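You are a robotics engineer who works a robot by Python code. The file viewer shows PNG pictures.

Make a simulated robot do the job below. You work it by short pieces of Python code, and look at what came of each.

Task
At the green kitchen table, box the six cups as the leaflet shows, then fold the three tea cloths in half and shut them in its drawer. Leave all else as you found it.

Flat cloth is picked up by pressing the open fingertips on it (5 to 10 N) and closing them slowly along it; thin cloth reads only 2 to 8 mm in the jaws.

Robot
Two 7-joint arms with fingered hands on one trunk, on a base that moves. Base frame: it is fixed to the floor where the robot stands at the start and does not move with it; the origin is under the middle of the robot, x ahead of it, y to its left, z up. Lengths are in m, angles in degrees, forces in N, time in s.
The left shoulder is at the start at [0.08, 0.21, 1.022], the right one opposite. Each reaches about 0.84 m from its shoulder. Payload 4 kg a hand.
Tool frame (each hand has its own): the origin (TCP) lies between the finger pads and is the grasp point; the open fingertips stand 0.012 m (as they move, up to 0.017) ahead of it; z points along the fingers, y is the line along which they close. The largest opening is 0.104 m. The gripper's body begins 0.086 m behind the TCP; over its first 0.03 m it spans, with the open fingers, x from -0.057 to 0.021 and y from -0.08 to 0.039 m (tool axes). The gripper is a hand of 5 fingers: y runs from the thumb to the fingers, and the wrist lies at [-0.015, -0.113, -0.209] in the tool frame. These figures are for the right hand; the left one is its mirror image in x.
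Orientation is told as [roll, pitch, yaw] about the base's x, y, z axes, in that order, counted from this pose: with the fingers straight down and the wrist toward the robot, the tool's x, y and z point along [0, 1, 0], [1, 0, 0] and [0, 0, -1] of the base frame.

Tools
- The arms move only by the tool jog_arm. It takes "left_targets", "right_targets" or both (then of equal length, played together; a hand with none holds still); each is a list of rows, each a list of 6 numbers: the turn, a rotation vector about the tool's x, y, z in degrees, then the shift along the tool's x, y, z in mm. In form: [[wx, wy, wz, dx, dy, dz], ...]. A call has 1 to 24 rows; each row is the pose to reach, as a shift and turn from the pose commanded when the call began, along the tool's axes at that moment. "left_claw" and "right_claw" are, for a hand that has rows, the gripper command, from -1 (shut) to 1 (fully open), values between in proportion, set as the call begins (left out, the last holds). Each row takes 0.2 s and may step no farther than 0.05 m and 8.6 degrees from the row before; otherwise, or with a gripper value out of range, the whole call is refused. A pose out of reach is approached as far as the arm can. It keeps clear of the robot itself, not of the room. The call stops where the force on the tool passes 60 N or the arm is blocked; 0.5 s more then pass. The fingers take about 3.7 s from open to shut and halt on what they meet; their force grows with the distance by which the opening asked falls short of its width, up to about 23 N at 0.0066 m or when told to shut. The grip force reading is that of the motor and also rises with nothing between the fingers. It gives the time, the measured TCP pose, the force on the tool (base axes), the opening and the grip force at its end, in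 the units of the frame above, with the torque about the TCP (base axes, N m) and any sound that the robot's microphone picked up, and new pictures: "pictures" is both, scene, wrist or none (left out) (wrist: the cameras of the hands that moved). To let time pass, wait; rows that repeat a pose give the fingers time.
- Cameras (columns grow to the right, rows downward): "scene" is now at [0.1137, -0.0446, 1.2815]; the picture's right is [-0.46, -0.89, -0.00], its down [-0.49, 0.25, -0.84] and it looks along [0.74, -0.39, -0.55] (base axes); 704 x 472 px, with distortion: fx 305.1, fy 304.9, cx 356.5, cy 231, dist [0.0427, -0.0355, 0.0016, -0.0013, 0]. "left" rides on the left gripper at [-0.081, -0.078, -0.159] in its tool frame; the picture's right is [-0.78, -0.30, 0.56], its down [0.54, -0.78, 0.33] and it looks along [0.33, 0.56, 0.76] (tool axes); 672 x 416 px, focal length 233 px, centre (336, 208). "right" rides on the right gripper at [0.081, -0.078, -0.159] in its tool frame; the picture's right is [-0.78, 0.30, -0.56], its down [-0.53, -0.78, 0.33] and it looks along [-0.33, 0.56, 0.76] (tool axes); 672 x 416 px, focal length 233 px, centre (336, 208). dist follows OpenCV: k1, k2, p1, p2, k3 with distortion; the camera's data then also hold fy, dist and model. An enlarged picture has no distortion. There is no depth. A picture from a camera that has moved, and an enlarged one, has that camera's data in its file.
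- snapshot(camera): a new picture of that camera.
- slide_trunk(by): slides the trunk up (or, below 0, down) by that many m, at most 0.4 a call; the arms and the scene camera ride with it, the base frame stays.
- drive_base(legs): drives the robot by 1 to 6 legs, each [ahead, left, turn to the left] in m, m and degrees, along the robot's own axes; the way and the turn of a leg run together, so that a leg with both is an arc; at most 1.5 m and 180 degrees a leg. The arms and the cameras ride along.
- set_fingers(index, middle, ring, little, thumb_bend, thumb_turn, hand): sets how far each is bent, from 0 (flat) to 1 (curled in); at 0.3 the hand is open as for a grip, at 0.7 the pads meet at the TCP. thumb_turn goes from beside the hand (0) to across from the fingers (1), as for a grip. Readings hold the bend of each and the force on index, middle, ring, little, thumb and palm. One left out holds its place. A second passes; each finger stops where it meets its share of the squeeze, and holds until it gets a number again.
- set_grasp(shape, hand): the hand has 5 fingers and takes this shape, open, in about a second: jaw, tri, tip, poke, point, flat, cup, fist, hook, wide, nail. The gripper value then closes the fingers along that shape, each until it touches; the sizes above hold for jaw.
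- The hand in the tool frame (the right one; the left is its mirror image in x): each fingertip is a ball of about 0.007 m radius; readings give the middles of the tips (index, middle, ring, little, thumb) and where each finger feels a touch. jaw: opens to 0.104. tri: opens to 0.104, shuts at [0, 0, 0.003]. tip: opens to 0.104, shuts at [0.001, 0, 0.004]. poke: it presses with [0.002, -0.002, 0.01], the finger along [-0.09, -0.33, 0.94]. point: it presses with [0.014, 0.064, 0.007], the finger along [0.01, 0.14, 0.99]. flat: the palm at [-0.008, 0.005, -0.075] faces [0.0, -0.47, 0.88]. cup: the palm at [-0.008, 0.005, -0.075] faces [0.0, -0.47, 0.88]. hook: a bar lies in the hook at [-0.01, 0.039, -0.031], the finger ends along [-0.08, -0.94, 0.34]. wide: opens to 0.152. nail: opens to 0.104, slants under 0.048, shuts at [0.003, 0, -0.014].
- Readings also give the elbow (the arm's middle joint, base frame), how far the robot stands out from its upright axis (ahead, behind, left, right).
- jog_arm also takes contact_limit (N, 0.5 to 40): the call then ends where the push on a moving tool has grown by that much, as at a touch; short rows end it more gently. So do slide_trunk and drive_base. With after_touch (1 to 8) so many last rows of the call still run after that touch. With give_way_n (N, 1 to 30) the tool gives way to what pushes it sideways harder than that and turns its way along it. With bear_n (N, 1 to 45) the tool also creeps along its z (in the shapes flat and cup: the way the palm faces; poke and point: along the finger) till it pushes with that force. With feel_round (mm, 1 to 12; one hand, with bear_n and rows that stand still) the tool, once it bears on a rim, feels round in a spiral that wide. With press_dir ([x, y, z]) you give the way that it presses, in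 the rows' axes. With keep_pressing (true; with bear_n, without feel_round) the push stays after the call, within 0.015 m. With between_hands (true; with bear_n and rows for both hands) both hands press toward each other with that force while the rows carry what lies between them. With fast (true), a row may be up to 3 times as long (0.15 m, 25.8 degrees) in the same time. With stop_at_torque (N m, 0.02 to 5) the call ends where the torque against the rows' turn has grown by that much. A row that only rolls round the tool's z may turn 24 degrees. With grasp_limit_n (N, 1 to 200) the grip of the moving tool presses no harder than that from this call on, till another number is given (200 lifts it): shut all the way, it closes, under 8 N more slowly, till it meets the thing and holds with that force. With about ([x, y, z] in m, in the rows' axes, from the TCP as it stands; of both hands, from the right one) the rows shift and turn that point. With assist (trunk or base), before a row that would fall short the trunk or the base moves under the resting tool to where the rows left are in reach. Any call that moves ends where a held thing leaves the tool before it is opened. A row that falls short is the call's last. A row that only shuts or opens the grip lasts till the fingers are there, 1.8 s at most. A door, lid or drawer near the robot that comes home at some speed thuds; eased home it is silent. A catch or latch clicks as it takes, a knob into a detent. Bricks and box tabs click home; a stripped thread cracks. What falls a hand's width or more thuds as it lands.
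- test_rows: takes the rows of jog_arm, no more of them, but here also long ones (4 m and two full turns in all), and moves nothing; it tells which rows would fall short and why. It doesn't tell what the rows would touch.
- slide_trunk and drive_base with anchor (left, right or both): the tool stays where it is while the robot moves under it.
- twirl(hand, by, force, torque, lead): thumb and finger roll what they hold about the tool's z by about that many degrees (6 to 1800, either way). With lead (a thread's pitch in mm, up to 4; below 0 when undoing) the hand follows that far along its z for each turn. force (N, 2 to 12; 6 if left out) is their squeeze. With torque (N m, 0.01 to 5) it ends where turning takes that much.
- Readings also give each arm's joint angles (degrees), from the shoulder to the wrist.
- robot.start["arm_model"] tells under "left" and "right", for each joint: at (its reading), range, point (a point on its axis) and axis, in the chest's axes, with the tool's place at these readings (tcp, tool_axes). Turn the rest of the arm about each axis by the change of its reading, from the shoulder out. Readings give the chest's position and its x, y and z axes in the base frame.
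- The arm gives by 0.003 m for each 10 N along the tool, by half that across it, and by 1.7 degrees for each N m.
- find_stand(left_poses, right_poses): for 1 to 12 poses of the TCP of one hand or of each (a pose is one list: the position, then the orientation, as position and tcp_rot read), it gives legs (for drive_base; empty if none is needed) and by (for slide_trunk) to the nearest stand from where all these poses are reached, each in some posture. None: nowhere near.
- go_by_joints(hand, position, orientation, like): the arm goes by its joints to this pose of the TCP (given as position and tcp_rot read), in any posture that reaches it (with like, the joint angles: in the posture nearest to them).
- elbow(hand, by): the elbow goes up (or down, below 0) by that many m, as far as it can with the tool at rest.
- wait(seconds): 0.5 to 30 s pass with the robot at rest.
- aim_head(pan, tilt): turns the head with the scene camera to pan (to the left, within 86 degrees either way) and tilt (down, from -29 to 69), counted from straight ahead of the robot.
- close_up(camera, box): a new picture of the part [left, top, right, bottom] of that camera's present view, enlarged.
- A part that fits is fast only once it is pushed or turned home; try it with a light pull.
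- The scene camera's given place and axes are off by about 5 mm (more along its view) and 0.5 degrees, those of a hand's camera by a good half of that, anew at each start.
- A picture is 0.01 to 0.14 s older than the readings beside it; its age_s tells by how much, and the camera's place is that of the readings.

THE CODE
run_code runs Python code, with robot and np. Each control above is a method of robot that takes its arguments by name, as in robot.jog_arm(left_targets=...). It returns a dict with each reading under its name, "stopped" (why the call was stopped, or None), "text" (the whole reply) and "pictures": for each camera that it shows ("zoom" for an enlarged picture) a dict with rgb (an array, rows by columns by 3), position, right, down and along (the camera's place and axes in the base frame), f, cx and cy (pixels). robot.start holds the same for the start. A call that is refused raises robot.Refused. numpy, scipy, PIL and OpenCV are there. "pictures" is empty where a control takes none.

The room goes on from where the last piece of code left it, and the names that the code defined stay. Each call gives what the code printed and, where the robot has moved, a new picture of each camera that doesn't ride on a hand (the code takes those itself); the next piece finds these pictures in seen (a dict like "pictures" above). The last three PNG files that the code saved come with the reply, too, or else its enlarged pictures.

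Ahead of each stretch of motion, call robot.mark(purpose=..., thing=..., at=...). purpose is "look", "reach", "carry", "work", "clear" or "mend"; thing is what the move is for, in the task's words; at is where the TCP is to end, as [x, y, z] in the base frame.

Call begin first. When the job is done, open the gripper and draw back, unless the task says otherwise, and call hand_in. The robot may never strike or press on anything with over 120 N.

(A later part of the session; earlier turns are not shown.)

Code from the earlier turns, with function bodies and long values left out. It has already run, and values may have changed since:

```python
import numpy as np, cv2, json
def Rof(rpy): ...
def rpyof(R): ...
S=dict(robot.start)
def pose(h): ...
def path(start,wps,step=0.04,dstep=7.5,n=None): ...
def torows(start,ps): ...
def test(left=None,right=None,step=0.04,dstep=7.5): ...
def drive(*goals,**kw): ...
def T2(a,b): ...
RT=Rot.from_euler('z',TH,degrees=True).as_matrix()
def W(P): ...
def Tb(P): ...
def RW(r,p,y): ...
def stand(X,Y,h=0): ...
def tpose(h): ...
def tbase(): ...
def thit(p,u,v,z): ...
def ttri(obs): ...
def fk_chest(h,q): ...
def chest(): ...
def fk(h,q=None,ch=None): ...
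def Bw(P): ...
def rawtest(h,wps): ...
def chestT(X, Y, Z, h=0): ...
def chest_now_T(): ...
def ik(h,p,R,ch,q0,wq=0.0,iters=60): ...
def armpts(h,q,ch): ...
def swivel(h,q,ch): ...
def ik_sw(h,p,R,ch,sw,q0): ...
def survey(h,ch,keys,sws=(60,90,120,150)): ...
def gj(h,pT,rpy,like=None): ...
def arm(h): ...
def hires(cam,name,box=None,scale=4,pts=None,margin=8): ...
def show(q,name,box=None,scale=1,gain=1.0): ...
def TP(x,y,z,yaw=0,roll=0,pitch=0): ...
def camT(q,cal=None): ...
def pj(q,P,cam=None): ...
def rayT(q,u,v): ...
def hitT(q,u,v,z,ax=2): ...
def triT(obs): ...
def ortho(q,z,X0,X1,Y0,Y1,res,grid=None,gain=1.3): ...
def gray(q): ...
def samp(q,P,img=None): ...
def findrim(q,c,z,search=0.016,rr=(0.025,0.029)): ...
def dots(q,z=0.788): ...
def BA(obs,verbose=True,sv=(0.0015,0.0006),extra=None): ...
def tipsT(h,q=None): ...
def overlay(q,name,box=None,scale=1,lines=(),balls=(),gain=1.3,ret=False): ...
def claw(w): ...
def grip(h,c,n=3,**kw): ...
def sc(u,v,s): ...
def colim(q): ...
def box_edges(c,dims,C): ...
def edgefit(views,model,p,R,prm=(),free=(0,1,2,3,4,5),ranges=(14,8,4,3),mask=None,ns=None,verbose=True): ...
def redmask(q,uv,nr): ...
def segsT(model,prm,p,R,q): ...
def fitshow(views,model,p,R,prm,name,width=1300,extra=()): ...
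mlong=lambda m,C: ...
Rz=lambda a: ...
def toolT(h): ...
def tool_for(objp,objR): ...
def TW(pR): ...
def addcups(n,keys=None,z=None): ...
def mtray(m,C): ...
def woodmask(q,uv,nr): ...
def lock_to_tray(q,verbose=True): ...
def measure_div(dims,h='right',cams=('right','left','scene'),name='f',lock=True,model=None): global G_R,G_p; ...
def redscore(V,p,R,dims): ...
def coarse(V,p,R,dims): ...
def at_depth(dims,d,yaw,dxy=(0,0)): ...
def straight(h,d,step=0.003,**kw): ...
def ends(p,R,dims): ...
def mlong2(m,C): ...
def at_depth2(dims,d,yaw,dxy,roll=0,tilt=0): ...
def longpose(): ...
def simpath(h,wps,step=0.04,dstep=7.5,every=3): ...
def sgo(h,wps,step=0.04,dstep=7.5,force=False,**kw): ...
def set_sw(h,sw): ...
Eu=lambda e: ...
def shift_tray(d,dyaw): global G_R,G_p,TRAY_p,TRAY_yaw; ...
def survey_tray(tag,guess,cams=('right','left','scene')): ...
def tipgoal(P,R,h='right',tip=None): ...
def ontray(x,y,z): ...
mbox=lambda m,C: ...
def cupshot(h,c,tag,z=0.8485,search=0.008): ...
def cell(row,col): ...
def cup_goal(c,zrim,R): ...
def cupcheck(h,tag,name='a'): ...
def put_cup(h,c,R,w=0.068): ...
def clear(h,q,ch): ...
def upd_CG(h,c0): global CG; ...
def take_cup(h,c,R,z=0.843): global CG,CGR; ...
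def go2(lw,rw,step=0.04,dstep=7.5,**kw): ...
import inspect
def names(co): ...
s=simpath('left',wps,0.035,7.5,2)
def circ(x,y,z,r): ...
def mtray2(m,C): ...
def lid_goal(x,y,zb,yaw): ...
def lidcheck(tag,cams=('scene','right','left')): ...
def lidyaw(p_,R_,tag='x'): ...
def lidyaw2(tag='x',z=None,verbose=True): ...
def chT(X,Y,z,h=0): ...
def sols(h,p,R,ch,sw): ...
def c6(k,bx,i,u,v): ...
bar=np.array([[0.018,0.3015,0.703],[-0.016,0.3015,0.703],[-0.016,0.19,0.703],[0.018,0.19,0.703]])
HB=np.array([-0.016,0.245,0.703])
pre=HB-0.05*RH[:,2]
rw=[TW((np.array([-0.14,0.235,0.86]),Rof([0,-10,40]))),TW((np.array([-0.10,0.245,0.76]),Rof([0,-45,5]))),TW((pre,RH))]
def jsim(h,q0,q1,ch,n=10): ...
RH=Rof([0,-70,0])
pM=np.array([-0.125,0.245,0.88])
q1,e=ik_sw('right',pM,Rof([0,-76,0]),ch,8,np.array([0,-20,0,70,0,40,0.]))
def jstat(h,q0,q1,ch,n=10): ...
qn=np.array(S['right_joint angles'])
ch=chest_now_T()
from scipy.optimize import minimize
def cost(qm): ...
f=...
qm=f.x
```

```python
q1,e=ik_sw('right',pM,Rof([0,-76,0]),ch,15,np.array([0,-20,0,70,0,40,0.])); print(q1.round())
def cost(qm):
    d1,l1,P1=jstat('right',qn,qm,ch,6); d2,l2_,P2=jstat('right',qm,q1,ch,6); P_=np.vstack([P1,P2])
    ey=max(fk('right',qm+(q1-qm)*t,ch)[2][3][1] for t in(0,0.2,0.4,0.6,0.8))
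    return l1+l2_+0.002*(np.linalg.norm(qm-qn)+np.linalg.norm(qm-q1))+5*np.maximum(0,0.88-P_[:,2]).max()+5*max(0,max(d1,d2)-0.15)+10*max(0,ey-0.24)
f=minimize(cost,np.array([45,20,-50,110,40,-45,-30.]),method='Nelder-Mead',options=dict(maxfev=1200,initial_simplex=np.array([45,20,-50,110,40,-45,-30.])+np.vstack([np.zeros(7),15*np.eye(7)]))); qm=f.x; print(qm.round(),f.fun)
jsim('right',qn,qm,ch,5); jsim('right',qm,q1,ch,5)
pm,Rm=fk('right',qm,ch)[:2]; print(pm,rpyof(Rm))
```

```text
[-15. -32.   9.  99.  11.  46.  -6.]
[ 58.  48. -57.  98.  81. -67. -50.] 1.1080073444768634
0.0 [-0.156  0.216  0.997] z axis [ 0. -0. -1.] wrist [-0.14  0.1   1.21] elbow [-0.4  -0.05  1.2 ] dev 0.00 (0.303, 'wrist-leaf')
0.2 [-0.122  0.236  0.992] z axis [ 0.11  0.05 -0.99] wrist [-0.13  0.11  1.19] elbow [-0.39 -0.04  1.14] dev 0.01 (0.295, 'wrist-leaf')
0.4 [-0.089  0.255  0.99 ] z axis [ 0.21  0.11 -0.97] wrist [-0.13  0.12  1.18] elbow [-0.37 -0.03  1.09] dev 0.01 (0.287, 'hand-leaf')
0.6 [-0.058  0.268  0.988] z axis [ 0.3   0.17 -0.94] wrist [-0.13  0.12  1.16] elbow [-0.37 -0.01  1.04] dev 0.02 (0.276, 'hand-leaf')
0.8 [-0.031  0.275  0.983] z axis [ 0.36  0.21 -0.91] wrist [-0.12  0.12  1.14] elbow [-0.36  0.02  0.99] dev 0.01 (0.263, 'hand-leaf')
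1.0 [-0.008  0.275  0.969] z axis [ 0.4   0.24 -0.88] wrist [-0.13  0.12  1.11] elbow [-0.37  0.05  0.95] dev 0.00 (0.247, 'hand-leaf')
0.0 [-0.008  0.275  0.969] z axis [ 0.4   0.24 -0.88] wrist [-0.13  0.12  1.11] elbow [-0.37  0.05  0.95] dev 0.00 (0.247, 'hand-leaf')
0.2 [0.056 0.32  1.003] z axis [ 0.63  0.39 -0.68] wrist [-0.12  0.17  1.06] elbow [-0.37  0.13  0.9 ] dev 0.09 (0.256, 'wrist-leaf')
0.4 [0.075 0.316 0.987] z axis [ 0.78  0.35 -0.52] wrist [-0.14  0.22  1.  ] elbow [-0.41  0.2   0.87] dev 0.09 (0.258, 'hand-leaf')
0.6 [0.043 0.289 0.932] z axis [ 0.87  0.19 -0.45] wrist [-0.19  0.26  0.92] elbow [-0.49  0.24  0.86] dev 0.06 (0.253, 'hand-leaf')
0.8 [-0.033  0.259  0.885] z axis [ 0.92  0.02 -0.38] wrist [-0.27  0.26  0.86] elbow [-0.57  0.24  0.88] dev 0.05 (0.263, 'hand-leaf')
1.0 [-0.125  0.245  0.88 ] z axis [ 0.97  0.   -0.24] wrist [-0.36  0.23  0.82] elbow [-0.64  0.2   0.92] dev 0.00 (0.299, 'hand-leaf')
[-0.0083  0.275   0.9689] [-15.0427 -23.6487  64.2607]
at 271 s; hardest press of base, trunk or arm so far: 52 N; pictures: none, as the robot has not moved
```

```python
robot.mark(purpose="reach",thing="drawer handle",at=list(W(HB)))
gj('right',pm,rpyof(Rm),like=qm); arm('right')
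gj('right',pM,(0,-76,0),like=q1); arm('right')
pre=HB-0.04*RH[:,2]
rw=[TW((np.array([-0.085,0.245,0.76]),Rof([0,-72,0]))),TW((pre,RH))]
s=simpath('right',rw+[TW((HB,RH)),TW((HB-[0.26,0,0],RH))],0.035,7.5,2); print(s)
if s['ok']:
    sgo('right',rw,0.035,7.5,right_claw=claw(0.03))
    P=[(HB[0]+x,HB[1]+y,HB[2]+z) for x in(-.06,.04) for y in(-.08,.08) for z in(-0.04,0.07)]
    V=[hires('right','rightH',pts=P,scale=3),hires('scene','sceneH',pts=P,scale=6)]
    ims=[overlay(q,None,None,600/q['rgb'].shape[0],[bar],[(t,0.007) for t in tipsT('right')[[0,1,4]]],ret=True)[:598] for q in V]; show(np.hstack(ims),'a')
```

```text
right p [1.3021, -0.4746, 0.9692] rot [-15.0, -23.7, -112.3] F [-0.5, -0.6, -0.1] w 0.0629 gf 0.1 ff [0.1, 0.0, 0.0, 0.1, 0.0, 0.1]
  > hardest press of base, trunk or arm so far: 52 N
  > stops so far: 1
right T [-0.008   0.2756  0.9692] [-15.  -23.7  64.1] q [ 63.2  54.7 -66.6  98.2  87.  -59.5 -48.9] sw 49 elbow [-0.38  0.02  0.98] (0.25, 'hand-leaf')
Traceback (most recent call last):
  File "code138", line 3, in <module>
    gj('right',pM,(0,-76,0),like=q1); arm('right')
    ~~^^^^^^^^^^^^^^^^^^^^^^^^^^^^^^
  File "code23", line 4, in gj
    r=upd(robot.go_by_joints(hand=h,position=[float(x) for x in W(pT)],orientation=[float(x) for x in rpyof(RW(*rpy))],**kw)); brief(r,(h,)); return r
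          ~~~~~~~~~~~~~~~~~~^^^^^^^^^^^^^^^^^^^^^^^^^^^^^^^^^^^^^^^^^^^^^^^^^^^^^^^^^^^^^^^^^^^^^^^^^^^^^^^^^^^^^^^^^^^^^^^^
Refused: it found no way there; nothing moved
at 273 s; hardest press of base, trunk or arm so far: 52 N; pictures: scene
```

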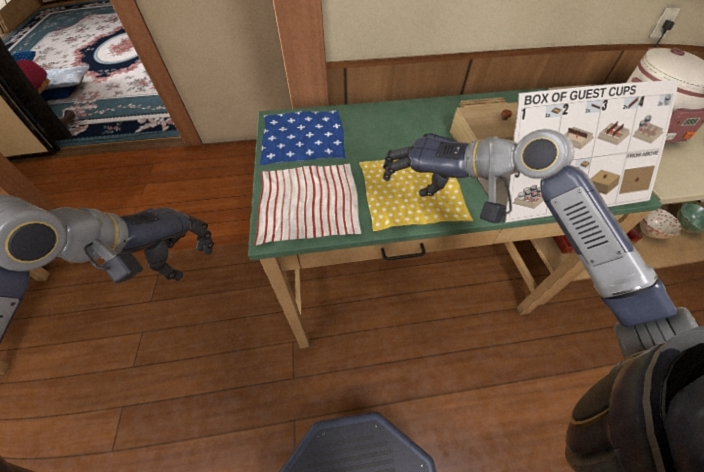

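```python
print(robot.start['right_joint angles'],robot.start['left_joint angles'])
ch=chest_now_T(); qn=np.array(S['right_joint angles'])
for w in([TW((pM,Rof([0,-76,0])))],[TW((np.array([-0.03,0.245,0.9]),Rof([0,-80,0])))],[TW((pM,Rof([0,-76,0]))),TW((pre,RH)),TW((HB,RH)),TW((HB-[0.26,0,0],RH))]):
    print(simpath('right',w,0.04,7.5,3)); test(right=w)
r=robot.test_rows(right_targets=torows(pose('right'),[TW((pM,Rof([0,-76,0])))])); print(r['text']); print({k:v for k,v in r.items() if k not in('text','pictures')}.keys())
```

```text
[82.7, 50.9, -43.7, 104.8, 56.6, -98.2, -8.9] [-76.6, 43.7, 48.7, 114.0, -47.0, -98.2, -0.5]
2 [-0.043  0.266  0.942] [-20. -39.  52.] [ 90.  25. -80. 112.  76. -49. -60.] e0.000 sw28 (0.26, 'hand-leaf')
5 [-0.078  0.257  0.916] [-21. -56.  39.] [ 106.   42. -130.  114.  164.  -13. -147.] e0.129 sw53 (0.335, 'wrist-leaf')
8 [-0.113  0.248  0.889] [-11. -72.  16.] [ 106.   44. -146.   95.  164.  -59. -172.] e0.386 sw70 (0.333, 'wrist-leaf')
9 [-0.125  0.245  0.88 ] [ -0. -76.   0.] [ 106.   41. -146.   87.  164.  -68. -172.] e0.410 sw71 (0.328, 'wrist-leaf')
{'clear': (0.253, 'hand-leaf'), 'err': 0.4103, 'margin': 0, 'j6': 7, 'jump': 69, 'sw': 71, 'n': 10, 'ok': False}
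every row is in reach
2 [-0.015  0.266  0.948] [-21. -40.  53.] [ 81.  30. -74. 107.  79. -45. -60.] e0.000 sw32 (0.245, 'hand-leaf')
5 [-0.021  0.257  0.928] [-23. -58.  41.] [106. -23. -67. 106.  74. -66. -99.] e0.000 sw-29 (0.245, 'hand-leaf')
8 [-0.028  0.248  0.907] [-15. -75.  19.] [ 106.  -40.  -50.   95.   92.  -72. -127.] e0.000 sw-60 (0.247, 'hand-leaf')
9 [-0.03   0.245  0.9  ] [ -0. -80.   0.] [ 106.  -42.  -47.   90.  100.  -73. -134.] e0.000 sw-67 (0.247, 'hand-leaf')
{'clear': (0.245, 'hand-leaf'), 'err': 0.0, 'margin': 1, 'j6': 43, 'jump': 23, 'sw': -67, 'n': 10, 'ok': False}
every row is in reach
2 [-0.044  0.266  0.942] [-20. -40.  52.] [ 91.  25. -81. 112.  76. -49. -61.] e0.000 sw28 (0.26, 'hand-leaf')
5 [-0.079  0.257  0.915] [-21. -56.  38.] [ 106.   42. -132.  114.  164.  -14. -149.] e0.146 sw52 (0.339, 'wrist-leaf')
8 [-0.115  0.248  0.888] [-10. -72.  14.] [ 106.   43. -146.   94.  164.  -60. -172.] e0.389 sw70 (0.332, 'wrist-leaf')
11 [-0.092  0.245  0.803] [  0. -73.   0.] [ 106.   32. -146.   71.  164.  -70. -172.] e0.397 sw64 (0.341, 'wrist-leaf')
14 [-0.028  0.245  0.71 ] [ -0. -70.   0.] [  72.   -5.  -58.   50.  163.  -60. -171.] e0.000 sw-11 (0.233, 'hand-leaf')
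17 [-0.119  0.245  0.703] [ -0. -70.   0.] [  22.  -16.   -7.   58.  163.  -67. -170.] e0.000 sw-8 (0.289, 'hand-leaf')
20 [-0.237  0.245  0.703] [ -0. -70.   0.] [  15.  -31.    3.   62.  163.  -78. -169.] e0.000 sw95 (0.378, 'hand-leaf')
21 [-0.276  0.245  0.703] [ -0. -70.   0.] [  14.  -35.    5.   61.  163.  -83. -169.] e0.000 sw143 (0.41, 'hand-leaf')
{'clear': (0.233, 'hand-leaf'), 'err': 0.4088, 'margin': 0, 'j6': 7, 'jump': 87, 'sw': 143, 'n': 22, 'ok': False}
every row is in reach
every row is in reach
right fingertips at the last pose, as now bent (base frame): [[1.404, -0.446, 0.917], [1.403, -0.428, 0.917], [1.471, -0.407, 0.886], [1.477, -0.396, 0.886], [1.424, -0.435, 0.84]]
dict_keys(['stopped', 'every row is in reach', 'right fingertips at the last pose, as now bent (base frame)'])
at 273 s; hardest press of base, trunk or arm so far: 52 N; pictures: scene
```

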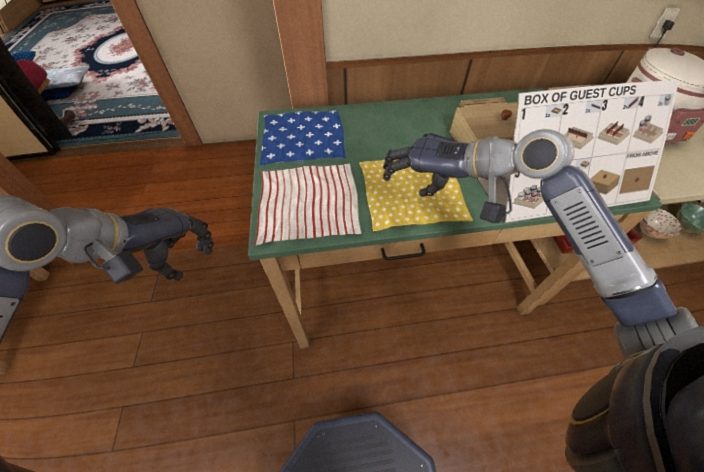

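```python
done=False
for p_,pit,sw in(((-0.09,0.245,0.88),-76,30),((-0.05,0.245,0.885),-78,20),((-0.02,0.245,0.89),-80,10),((0.02,0.245,0.89),-80,20)):
    for seed in([-20,-20,15,90,15,40,-5],):
        qq,e=ik_sw('right',np.array(p_),Rof([0,pit,0]),ch,sw,np.array(seed,float))
        dev,L_,Ps=jstat('right',qn,qq,ch); print(p_,qq.round(),round(e,4),round(dev,2),round(L_,2),Ps[:,2].min().round(3))
        if e>1e-3 or dev>0.19: continue
        try:
            gj('right',np.array(p_),(0,pit,0),like=qq); arm('right'); done=True
        except robot.Refused as ex: print('refused',ex)
    if done: break
```

```text
(-0.09, 0.245, 0.88) [-43. -30.  23.  96.  35.  47. -23.] 0.0 0.16 0.49 0.869
refused it found no way there; nothing moved
(-0.05, 0.245, 0.885) [-40. -20.  28.  91.  24.  43. -14.] 0.0 0.16 0.45 0.884
refused it found no way there; nothing moved
(-0.02, 0.245, 0.89) [-30. -12.  26.  86.  10.  42.  -5.] 0.0 0.16 0.42 0.89
refused it found no way there; nothing moved
(0.02, 0.245, 0.89) [-82. -13.  69.  80.  25.  43. -14.] 0.0 0.2 0.56 0.863
at 273 s; hardest press of base, trunk or arm so far: 52 N; pictures: scene
```

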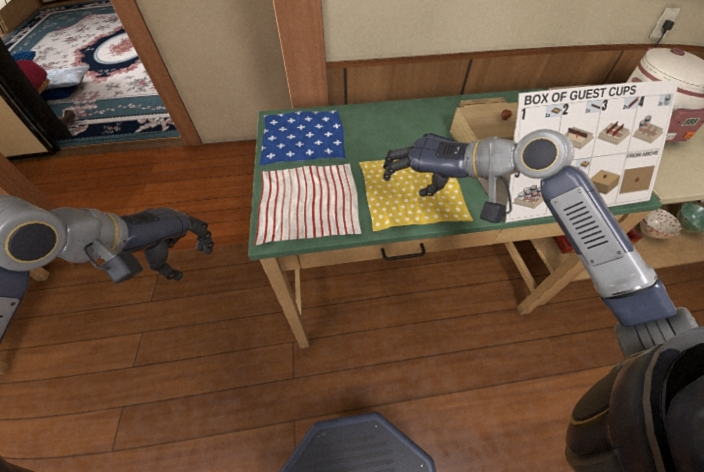

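```python
pre=HB-0.045*RH[:,2]
rw=[TW((np.array([-0.05,0.26,0.89]),Rof([-5,-40,25]))),TW((np.array([-0.085,0.247,0.78]),Rof([0,-62,3]))),TW((pre,RH))]
print(simpath('right',rw,0.035,7.5,1)); test(right=rw,step=0.035)
for sw in(-10,0,10,20,30,40,50):
    out=[]
    for q0 in([0,-20,0,70,0,40,0],[-40,-20,40,70,150,-40,-150],[-40,-20,40,70,-150,-40,150],[70,20,-100,70,100,-40,-100],[70,20,-100,70,-100,-40,100],[90,20,-120,70,40,40,-20]):
        q,e=ik_sw('right',pre,RH,ch,sw,np.array(q0,float))
        if e<1e-3 and not any(np.abs(q-o).max()<3 for o in out): out.append(q)
    print(sw,[o.round().astype(int).tolist() for o in out])
```

```text
0 [-0.016  0.273  0.954] [-14. -27.  57.] [ 69.  48. -70. 103.  81. -55. -46.] e0.000 sw46 (0.249, 'hand-leaf')
1 [-0.024  0.27   0.939] [-13. -31.  50.] [ 75.  40. -74. 107.  74. -51. -43.] e0.000 sw41 (0.249, 'hand-leaf')
2 [-0.032  0.267  0.923] [-11. -34.  43.] [ 84.  31. -80. 110.  66. -48. -42.] e0.000 sw34 (0.249, 'hand-leaf')
3 [-0.04   0.264  0.908] [ -9. -37.  35.] [ 97.  20. -89. 113.  60. -46. -44.] e0.000 sw24 (0.25, 'hand-leaf')
4 [-0.048  0.261  0.893] [ -6. -40.  27.] [ 106.   31. -110.  114.   52.  -26.  -27.] e0.000 sw38 (0.252, 'hand-leaf')
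5 [-0.057  0.257  0.867] [ -5. -45.  21.] [ 106.   42. -125.  111.  -30.   -7.   60.] e0.000 sw54 (0.251, 'hand-leaf')
6 [-0.066  0.254  0.838] [ -5. -50.  16.] [ 106.   44. -136.  105. -100.  -21.  130.] e0.000 sw60 (0.249, 'hand-leaf')
7 [-0.075  0.251  0.81 ] [ -3. -56.  11.] [ 106.   41. -144.   97. -112.  -37.  140.] e0.000 sw61 (0.249, 'hand-leaf')
8 [-0.085  0.247  0.781] [ -0. -62.   3.] [ 101.   38. -146.   87. -112.  -55.  144.] e0.018 sw65 (0.244, 'hand-leaf')
9 [-0.072  0.246  0.75 ] [ -0. -66.   2.] [ 101.   30. -145.   73. -123.  -60.  153.] e0.000 sw56 (0.249, 'hand-leaf')
10 [-0.058  0.245  0.718] [ -0. -70.   0.] [  99.   19. -134.   57. -137.  -65.  163.] e0.000 sw43 (0.247, 'hand-leaf')
{'clear': (0.244, 'hand-leaf'), 'err': 0.0175, 'margin': 0, 'j6': 7, 'jump': 87, 'sw': 43, 'n': 11, 'ok': False}
every row is in reach
-10 [[36, -9, -22, 57, -17, 60, 10], [36, -9, -22, 57, 163, -60, -170]]
0 [[5, -8, -1, 57, -5, 59, 4]]
10 [[-25, -9, 21, 57, 6, 59, -1]]
20 [[-49, -12, 35, 57, 18, 60, -7]]
30 [[-65, -15, 42, 57, 29, 62, -12], [-65, -15, 42, 57, -151, -62, 168]]
40 [[-78, -18, 45, 57, 40, 64, -16], [-78, -18, 45, 57, -140, -64, 164], [102, 18, -135, 57, -140, -64, 164], [102, 18, -135, 57, 40, 64, -16]]
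50 [[-87, -21, 46, 57, 50, 68, -20], [-87, -21, 46, 57, -130, -68, 160], [92, 21, -134, 57, -130, -68, 160], [92, 21, -134, 57, 50, 68, -20]]
at 273 s; hardest press of base, trunk or arm so far: 52 N; pictures: scene
```

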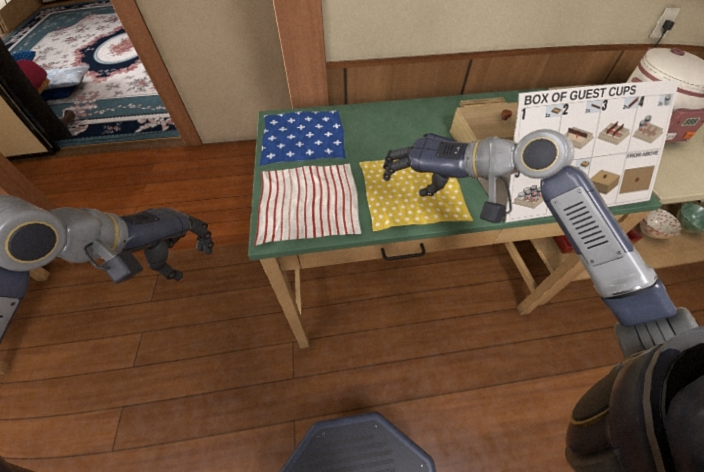

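```python
done=False
for p_,pit,yw in(((-0.16,0.245,0.87),-72,0),((-0.14,0.20,0.87),-70,10),((-0.12,0.15,0.87),-65,20)):
    try:
        gj('right',np.array(p_),(0,pit,yw)); arm('right'); done=True; break
    except robot.Refused as ex: print(p_,'refused',ex)
```

```text
(-0.16, 0.245, 0.87) refused it found no way there; nothing moved
(-0.14, 0.2, 0.87) refused it found no way there; nothing moved
right p [1.4062, -0.3422, 0.8699] rot [-0.5, -64.9, -156.0] F [-0.3, -1.5, -0.1] w 0.0629 gf 0.0 ff [0.0, 0.1, 0.1, 0.0, 0.0, 0.0]
  > hardest press of base, trunk or arm so far: 52 N
  > stops so far: 1
right T [-0.1201  0.1499  0.8699] [ -0.5 -64.9  20.4] q [ -23.4  -24.2   53.5   93.8  131.9  -56.2 -111.8] sw 33 elbow [-0.6   0.21  0.89] (0.22, 'hand-leaf')
at 277 s; hardest press of base, trunk or arm so far: 52 N; pictures: scene
```

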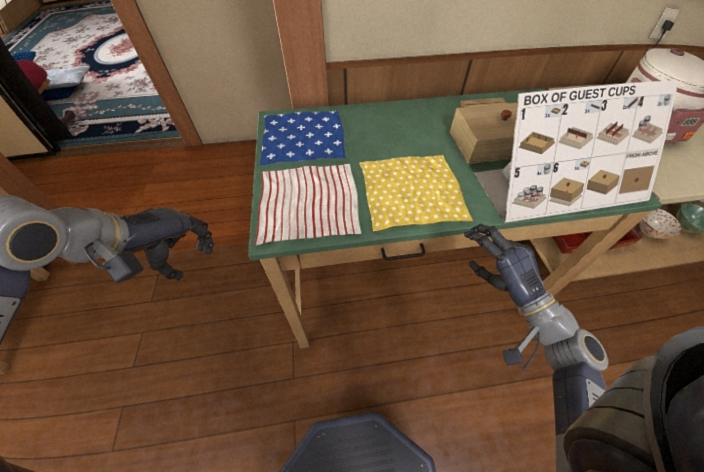

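```python
for yw in(10,15,20):
    RH=Rof([0,-68,yw]); G=np.array([-0.016,0.24,0.703])+0.004*RH[:,2]; pre=G-0.045*RH[:,2]
    rw=[TW((np.array([-0.10,0.205,0.765]),Rof([0,-67,yw+1]))),TW((pre,RH))]
    print(yw,simpath('right',rw+[TW((G,RH)),TW((G-[0.27,0,0],RH))],0.035,7.5,3)); test(right=rw+[TW((G,RH)),TW((G-[0.27,0,0],RH))],step=0.035)
```

```text
2 [-0.103  0.196  0.781] [ -0. -67.  13.] [  -8.  -19.   28.   78.  146.  -55. -140.] e0.000 sw23 (0.219, 'hand-leaf')
5 [-0.044  0.235  0.714] [ -0. -68.  10.] [  -5.   -4.   20.   54.  152.  -60. -157.] e0.000 sw4 (0.216, 'hand-leaf')
8 [-0.08   0.241  0.702] [ -0. -68.  10.] [  -7.   -9.   19.   54.  157.  -63. -160.] e0.000 sw9 (0.245, 'hand-leaf')
11 [-0.181  0.241  0.702] [ -0. -68.  10.] [  -2.  -24.   14.   62.  160.  -70. -162.] e0.000 sw36 (0.317, 'hand-leaf')
14 [-0.282  0.241  0.702] [ -0. -68.  10.] [   1.  -35.   14.   62.  160.  -82. -163.] e0.000 sw114 (0.401, 'hand-leaf')
10 {'clear': (0.208, 'hand-leaf'), 'err': 0.0, 'margin': 4, 'j6': 54, 'jump': 10, 'sw': 114, 'n': 15, 'ok': False}
every row is in reach
2 [-0.103  0.196  0.782] [ -0. -67.  17.] [ -14.  -18.   35.   77.  141.  -58. -135.] e0.000 sw25 (0.212, 'hand-leaf')
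5 [-0.043  0.233  0.714] [ -0. -68.  15.] [ -13.   -1.   34.   52.  141.  -65. -149.] e0.000 sw2 (0.206, 'hand-leaf')
8 [-0.08   0.241  0.702] [ -0. -68.  15.] [ -18.   -8.   32.   53.  150.  -66. -154.] e0.000 sw12 (0.238, 'hand-leaf')
11 [-0.181  0.241  0.702] [ -0. -68.  15.] [ -12.  -23.   21.   61.  159.  -72. -159.] e0.000 sw45 (0.311, 'hand-leaf')
14 [-0.282  0.241  0.702] [ -0. -68.  15.] [  -6.  -35.   17.   61.  160.  -83. -161.] e0.000 sw107 (0.395, 'hand-leaf')
15 {'clear': (0.201, 'hand-leaf'), 'err': 0.0, 'margin': 4, 'j6': 56, 'jump': 9, 'sw': 107, 'n': 15, 'ok': False}
every row is in reach
2 [-0.103  0.196  0.782] [ -0. -67.  21.] [ -20.  -16.   43.   75.  137.  -63. -131.] e0.000 sw25 (0.206, 'hand-leaf')
5 [-0.042  0.231  0.714] [ -0. -68.  20.] [ -19.    3.   50.   49.  126.  -72. -141.] e0.000 sw-5 (0.196, 'hand-leaf')
8 [-0.08   0.241  0.702] [ -0. -68.  20.] [ -30.   -6.   49.   51.  141.  -70. -148.] e0.000 sw12 (0.23, 'hand-leaf')
11 [-0.181  0.241  0.702] [ -0. -68.  20.] [ -22.  -23.   28.   59.  159.  -73. -156.] e0.000 sw52 (0.304, 'hand-leaf')
14 [-0.283  0.241  0.702] [ -0. -68.  20.] [ -13.  -35.   21.   60.  160.  -84. -159.] e0.000 sw103 (0.389, 'hand-leaf')
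20 {'clear': (0.193, 'hand-leaf'), 'err': 0.0, 'margin': 4, 'j6': 58, 'jump': 14, 'sw': 103, 'n': 15, 'ok': False}
every row is in reach
at 277 s; hardest press of base, trunk or arm so far: 52 N; pictures: scene
```

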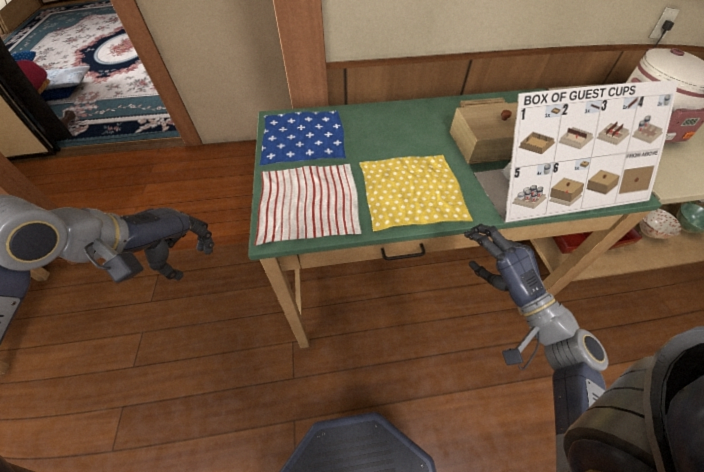

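```python
RH=Rof([0,-68,15]); G=np.array([-0.016,0.243,0.703])+0.004*RH[:,2]; pre=G-0.04*RH[:,2]
rw=[TW((np.array([-0.10,0.205,0.765]),Rof([0,-67,16]))),TW((pre,RH))]
sgo('right',rw,0.03,7.5,force=True,right_claw=claw(0.03))
P=[(HB[0]+x,HB[1]+y,HB[2]+z) for x in(-.06,.04) for y in(-.08,.08) for z in(-0.04,0.07)]
V=[hires('right','rightH',pts=P,scale=3),hires('scene','sceneH',pts=P,scale=6)]
ims=[overlay(q,None,None,600/q['rgb'].shape[0],[bar],[(t,0.007) for t in tipsT('right')[[0,1,4]]],ret=True)[:598] for q in V]; show(np.hstack(ims),'a'); print(tipsT('right'))
```

```text
{'clear': (0.209, 'hand-leaf'), 'err': 0.0, 'margin': 20, 'j6': 56, 'jump': 8, 'sw': 4, 'n': 7, 'ok': True}
right p [1.3401, -0.431, 0.7162] rot [0.6, -67.8, -161.9] F [-1.0, -1.1, -0.6] w 0.0293 gf 0.1 ff [0.0, 0.0, 0.0, 0.0, 0.0, 0.0]
  > right joints allow a turn about the tool's z of: [20.0, -70.0]
  > hardest press of base, trunk or arm so far: 52 N
  > stops so far: 1
right T [-0.0486  0.2345  0.7162] [  0.6 -67.8  14.5] q [ -11.2   -3.6   30.5   54.2  142.9  -63.5 -149. ] sw 5 elbow [-0.5   0.25  0.86] (0.211, 'hand-leaf')
[[-0.0401  0.2462  0.7347]
 [-0.0347  0.2286  0.7352]
 [-0.0943  0.1964  0.7305]
 [-0.0974  0.1839  0.7323]
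 [-0.0538  0.2326  0.6943]]
at 279 s; hardest press of base, trunk or arm so far: 52 N; pictures: scene, a.png
```

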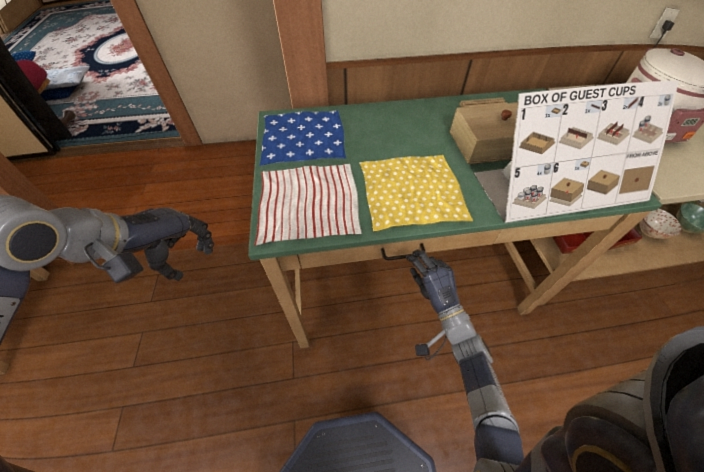

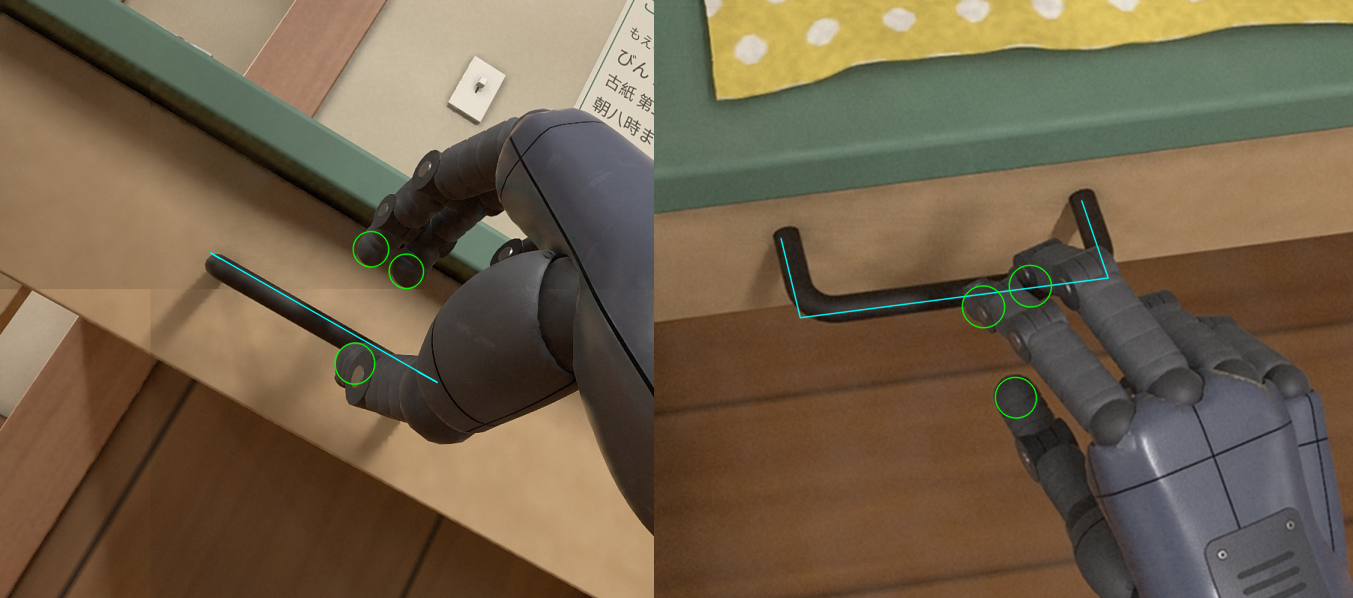

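```python
HB=np.array([-0.013,0.243,0.6995]); G=HB+0.004*RH[:,2]
sgo('right',[TW((G-0.02*RH[:,2],RH)),TW((G,RH))],0.012,force=True,contact_limit=8)
grip('right',-1,4,grasp_limit_n=200); print(S['right_fingertips'])
V=[hires('right','rightH2',pts=P,scale=3),hires('scene','sceneH2',pts=P,scale=6)]
ims=[overlay(q,None,None,600/q['rgb'].shape[0],[],[],ret=True)[:598] for q in V]; show(np.hstack(ims),'a')
tp,tR=toolT('right'); w=[TW((tp-[0.25,0,0],tR))]; print(simpath('right',w,0.025,7.5,2)); test(right=w,step=0.025)
```

```text
{'clear': (0.203, 'hand-leaf'), 'err': 0.0, 'margin': 21, 'j6': 65, 'jump': 3, 'sw': -9, 'n': 4, 'ok': True}
right p [1.3003, -0.4433, 0.6988] rot [-0.1, -68.3, -161.4] F [-1.3, -1.7, -1.7] w 0.0293 gf 0.1 ff [0.1, 0.1, 0.1, 0.0, 0.0, 0.0]
  > right joints allow a turn about the tool's z of: [20.0, -60.0]
  > hardest press of base, trunk or arm so far: 52 N
  > stops so far: 1
right T [-0.0081  0.2443  0.6988] [ -0.1 -68.3  15. ] q [  -7.7    6.9   32.8   40.9  136.2  -67.6 -151.8] sw -8 elbow [-0.45  0.26  0.86] (0.203, 'hand-leaf')
right p [1.2995, -0.4429, 0.697] rot [0.6, -68.2, -162.1] F [-4.4, -0.8, -1.4] w 0.0 gf 23.0 ff [14.5, 0.0, 0.0, 0.0, 21.6, 0.0]
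  > left_mean force: [-0.37, 0.43, -0.25]
  > right_mean force: [-3.27, -1.21, -1.39]
  > right_touch: [[0.009, 0.0042, -0.0063], -, -, -, [0.0012, -0.0046, -0.0049]]
  > right joints allow a turn about the tool's z of: [20.0, -60.0]
  > hardest press of base, trunk or arm so far: 52 N
  > stops so far: 1
[[0.0061, 0.005, 0.0047], [-0.0079, -0.001, 0.0003], [-0.0243, -0.0067, -0.063], [-0.0375, -0.0068, -0.0674], [0.0016, -0.0064, 0.0024]]
1 [-0.057  0.244  0.697] [  1. -68.  14.] [ -13.   -2.   31.   48.  145.  -67. -153.] e0.000 sw4 (0.228, 'hand-leaf')
3 [-0.107  0.244  0.697] [  1. -68.  14.] [ -14.  -12.   26.   54.  153.  -68. -156.] e0.000 sw18 (0.259, 'hand-leaf')
5 [-0.157  0.244  0.697] [  1. -68.  14.] [ -11.  -19.   21.   58.  157.  -71. -158.] e0.000 sw33 (0.295, 'hand-leaf')
7 [-0.207  0.244  0.697] [  1. -68.  14.] [  -7.  -26.   18.   60.  158.  -76. -159.] e0.000 sw57 (0.334, 'hand-leaf')
9 [-0.257  0.244  0.697] [  1. -68.  14.] [  -5.  -32.   17.   60.  158.  -81. -160.] e0.000 sw92 (0.376, 'hand-leaf')
{'clear': (0.214, 'hand-leaf'), 'err': 0.0, 'margin': 6, 'j6': 67, 'jump': 5, 'sw': 92, 'n': 10, 'ok': False}
every row is in reach
at 284 s; hardest press of base, trunk or arm so far: 52 N; pictures: scene, a.png
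```

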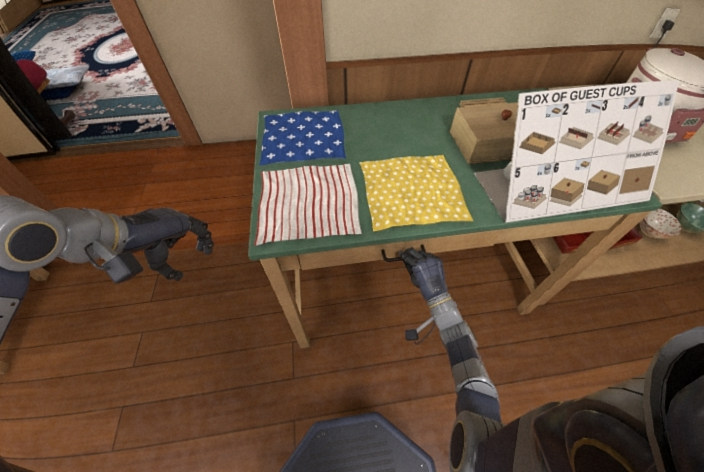

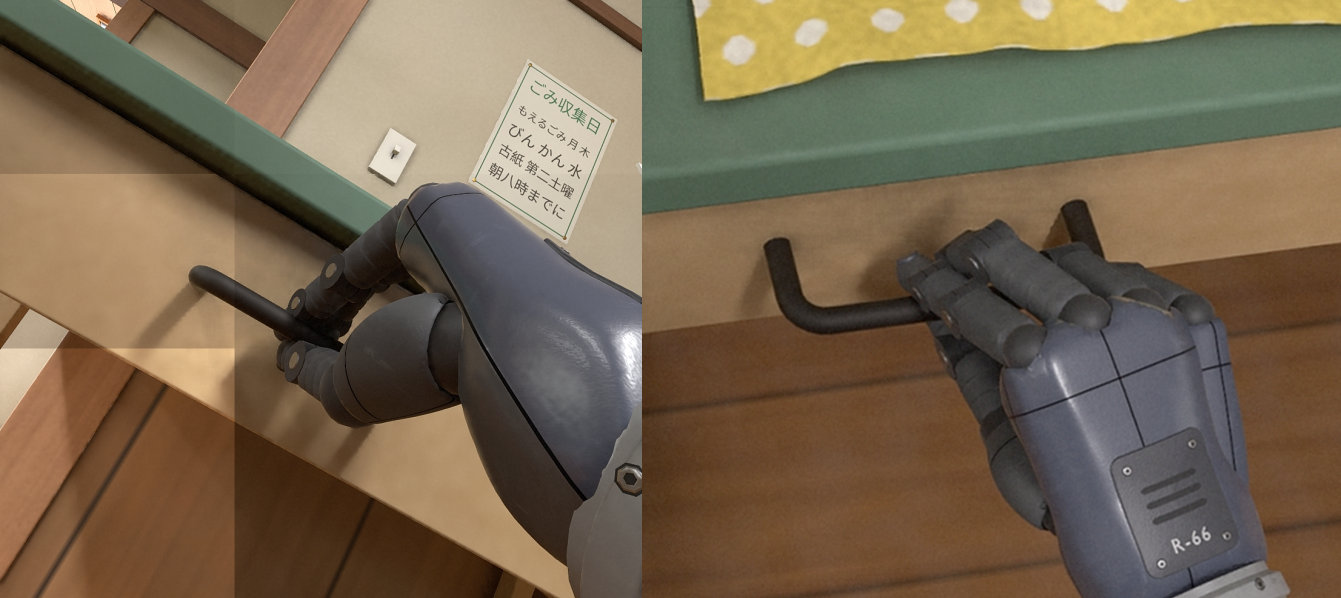

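```python
robot.mark(purpose="work",thing="drawer",at=list(W(tp-[0.245,0,0])))
r=straight('right',[-0.04,0,0],step=0.005,contact_limit=35); arm('right'); print(r['right_fingertips'])
F=RT.T@np.array(r['right_contact_force']); print('F',F)
if not r['stopped'] and r['right_grip_force']>10 if 'right_grip_force' in r else not r['stopped']:
    q=hires('scene','sceneDr1',box=[280,190,560,340],scale=3); show(q['rgb'],'a')
```

```text
right p [1.3398, -0.4395, 0.6967] rot [1.4, -68.2, -163.0] F [-5.0, 0.7, -1.3] w 0.0 gf 23.0 ff [18.1, 0.1, 0.0, 0.0, 21.0, 0.0]
  > right_touch: [[0.0134, 0.0041, -0.0065], -, -, -, [0.0005, -0.0064, -0.0078]]
  > right joints allow a turn about the tool's z of: [10.0, -60.0]
  > hardest press of base, trunk or arm so far: 52 N
  > stops so far: 1
right T [-0.0478  0.2429  0.6967] [  1.4 -68.2  13.4] q [ -11.4   -1.    30.9   47.3  143.8  -67.  -152.7] sw 2 elbow [-0.49  0.25  0.86] (0.223, 'hand-leaf')
[[0.0114, 0.0037, 0.0034], [-0.0088, -0.0031, -0.0003], [-0.0252, -0.0039, -0.0657], [-0.0368, -0.0044, -0.0707], [0.0008, -0.0057, 0.0008]]
F [ 4.9469 -1.0091 -1.3   ]
at 286 s; hardest press of base, trunk or arm so far: 52 N; pictures: scene, a.png
```

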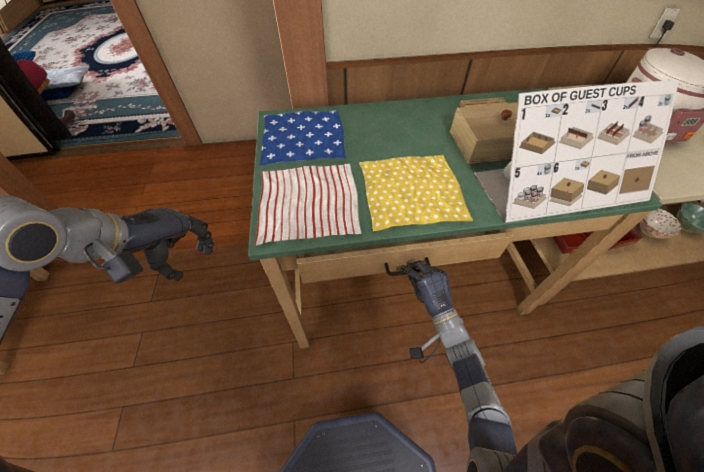

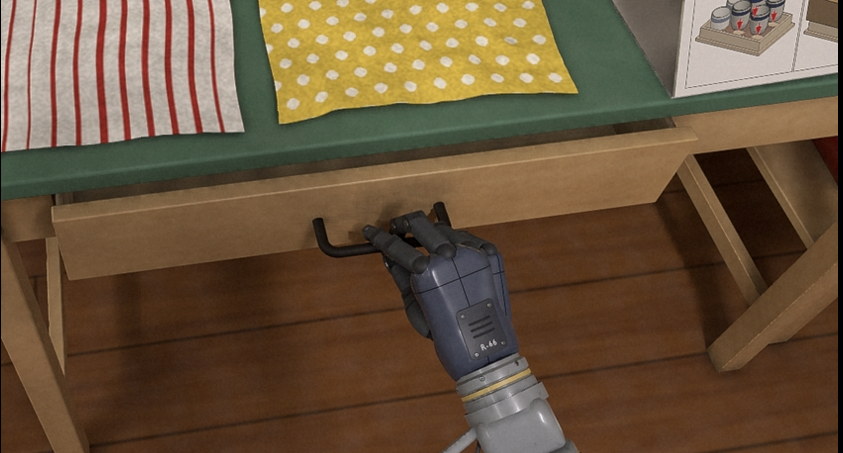

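```python
r=straight('right',[-0.20,0,0],step=0.012,contact_limit=20); arm('right'); print(r['right_fingertips'])
F=RT.T@np.array(r['right_contact_force']); print('F',F)
qd=hires('scene','sceneDr2',box=[250,190,600,420],scale=4); show(qd['rgb'],'a')
```

```text
right p [1.5382, -0.4277, 0.6967] rot [0.9, -68.2, -162.4] F [-5.0, -1.8, -1.4] w 0.0 gf 22.6 ff [15.9, 0.0, 0.0, 0.1, 21.2, 0.1]
  > right_touch: [[0.0109, 0.0037, -0.0065], -, -, -, [0.0002, -0.0057, -0.0075]]
  > right joints allow a turn about the tool's z of: [10.0, -40.0]
  > hardest press of base, trunk or arm so far: 52 N
  > stops so far: 1
right T [-0.2466  0.2435  0.6967] [  0.9 -68.2  14. ] q [  16.7  -27.3   16.8   60.7  138.3  -85.4 -150.4] sw 62 elbow [-0.61  0.29  0.9 ] (0.368, 'hand-leaf')
[[0.0099, 0.0029, 0.0034], [-0.0088, -0.0031, -0.0003], [-0.0252, -0.0039, -0.0657], [-0.0368, -0.0044, -0.0707], [0.0003, -0.0054, 0.0017]]
F [ 5.1021  1.4861 -1.4   ]
at 294 s; hardest press of base, trunk or arm so far: 52 N; pictures: scene, a.png
```

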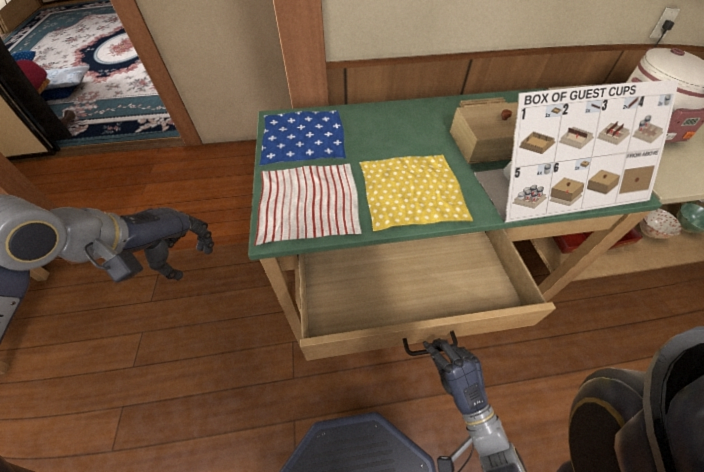

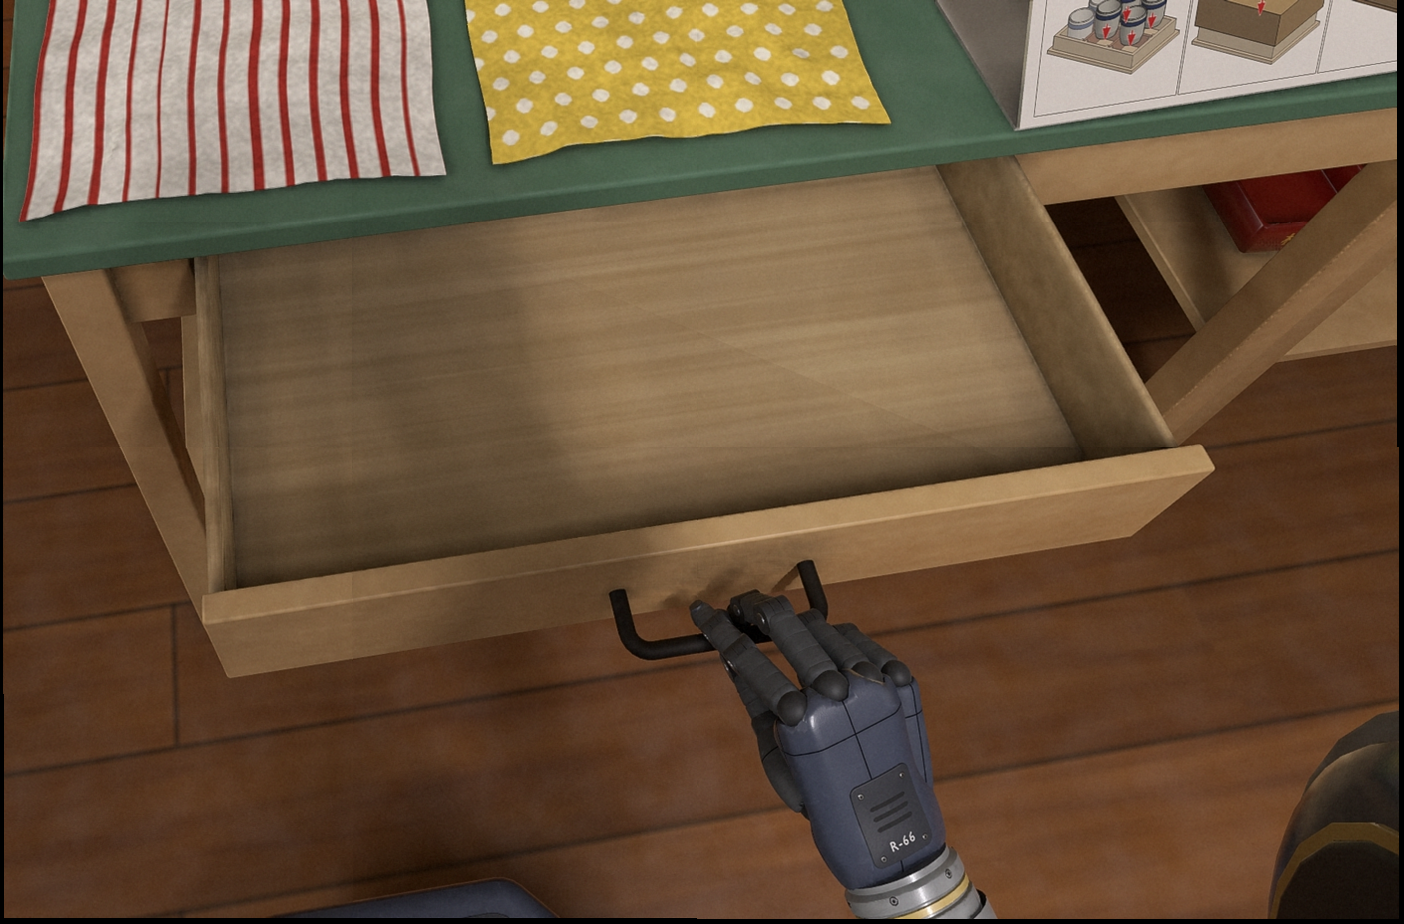

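```python
Xf=0.021-0.238
for nm,u,v in(('front outer top L',205,624),('front outer top R',1215,468),('front bottom L',229,678),('front bottom R',1131,537),('root L',617,594),('root R',806,565)):
    print(nm,hitT(qd,u,v,Xf,0))
zt=hitT(qd,205,624,Xf,0)[2]
for nm,u,v in(('front inner top L',203,598),('front inner top R',1200,446)): print(nm,hitT(qd,u,v,zt))
for z in(0.735,0.74,0.745):
    print(z,'left wall top',hitT(qd,207,590,z).round(4),hitT(qd,224,588,z).round(4),hitT(qd,196,262,z).round(4),'right wall top',hitT(qd,1158,444,z).round(4),hitT(qd,1175,442,z).round(4),hitT(qd,1003,160,z).round(4))
for z in(0.66,0.665,0.67):
    print(z,'floor L',hitT(qd,236,585,z).round(4),hitT(qd,219,258,z).round(4),'floor R',hitT(qd,1084,458,z).round(4),hitT(qd,936,170,z).round(4))
ql=hires('left','leftDr2',scale=2); show(ql['rgb'],'a')
```

```text
front outer top L [-0.217   0.5255  0.7283]
front outer top R [-0.217  -0.0513  0.7325]
front bottom L [-0.217   0.5259  0.6236]
front bottom R [-0.217  -0.0536  0.6234]
root L [-0.217   0.2928  0.6703]
root R [-0.217   0.1769  0.6698]
front inner top L [-0.2031  0.526   0.7283]
front inner top R [-0.2017 -0.0531  0.7283]
0.735 left wall top [-0.2014  0.5229  0.735 ] [-0.2017  0.5138  0.735 ] [0.0093 0.521  0.735 ] right wall top [-0.1992 -0.0247  0.735 ] [-0.1995 -0.0351  0.735 ] [ 0.0105 -0.0262  0.735 ]
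0.74 left wall top [-0.2032  0.5222  0.74  ] [-0.2035  0.5133  0.74  ] [0.0059 0.5204 0.74  ] right wall top [-0.201  -0.0212  0.74  ] [-0.2013 -0.0315  0.74  ] [ 0.0071 -0.0226  0.74  ]
0.745 left wall top [-0.2049  0.5216  0.745 ] [-0.2052  0.5127  0.745 ] [0.0026 0.5198 0.745 ] right wall top [-0.2028 -0.0177  0.745 ] [-0.2031 -0.0279  0.745 ] [ 0.0038 -0.0191  0.745 ]
0.66 floor L [-0.1746  0.5149  0.66  ] [0.0606 0.5138 0.66  ] floor R [-0.1745 -0.026   0.66  ] [ 0.0595 -0.0251  0.66  ]
0.665 floor L [-0.1764  0.5144  0.665 ] [0.0573 0.5133 0.665 ] floor R [-0.1762 -0.0228  0.665 ] [ 0.0562 -0.022   0.665 ]
0.67 floor L [-0.1782  0.5139  0.67  ] [0.0539 0.5128 0.67  ] floor R [-0.178  -0.0196  0.67  ] [ 0.0528 -0.0188  0.67  ]
at 294 s; hardest press of base, trunk or arm so far: 52 N; pictures: a.png
```

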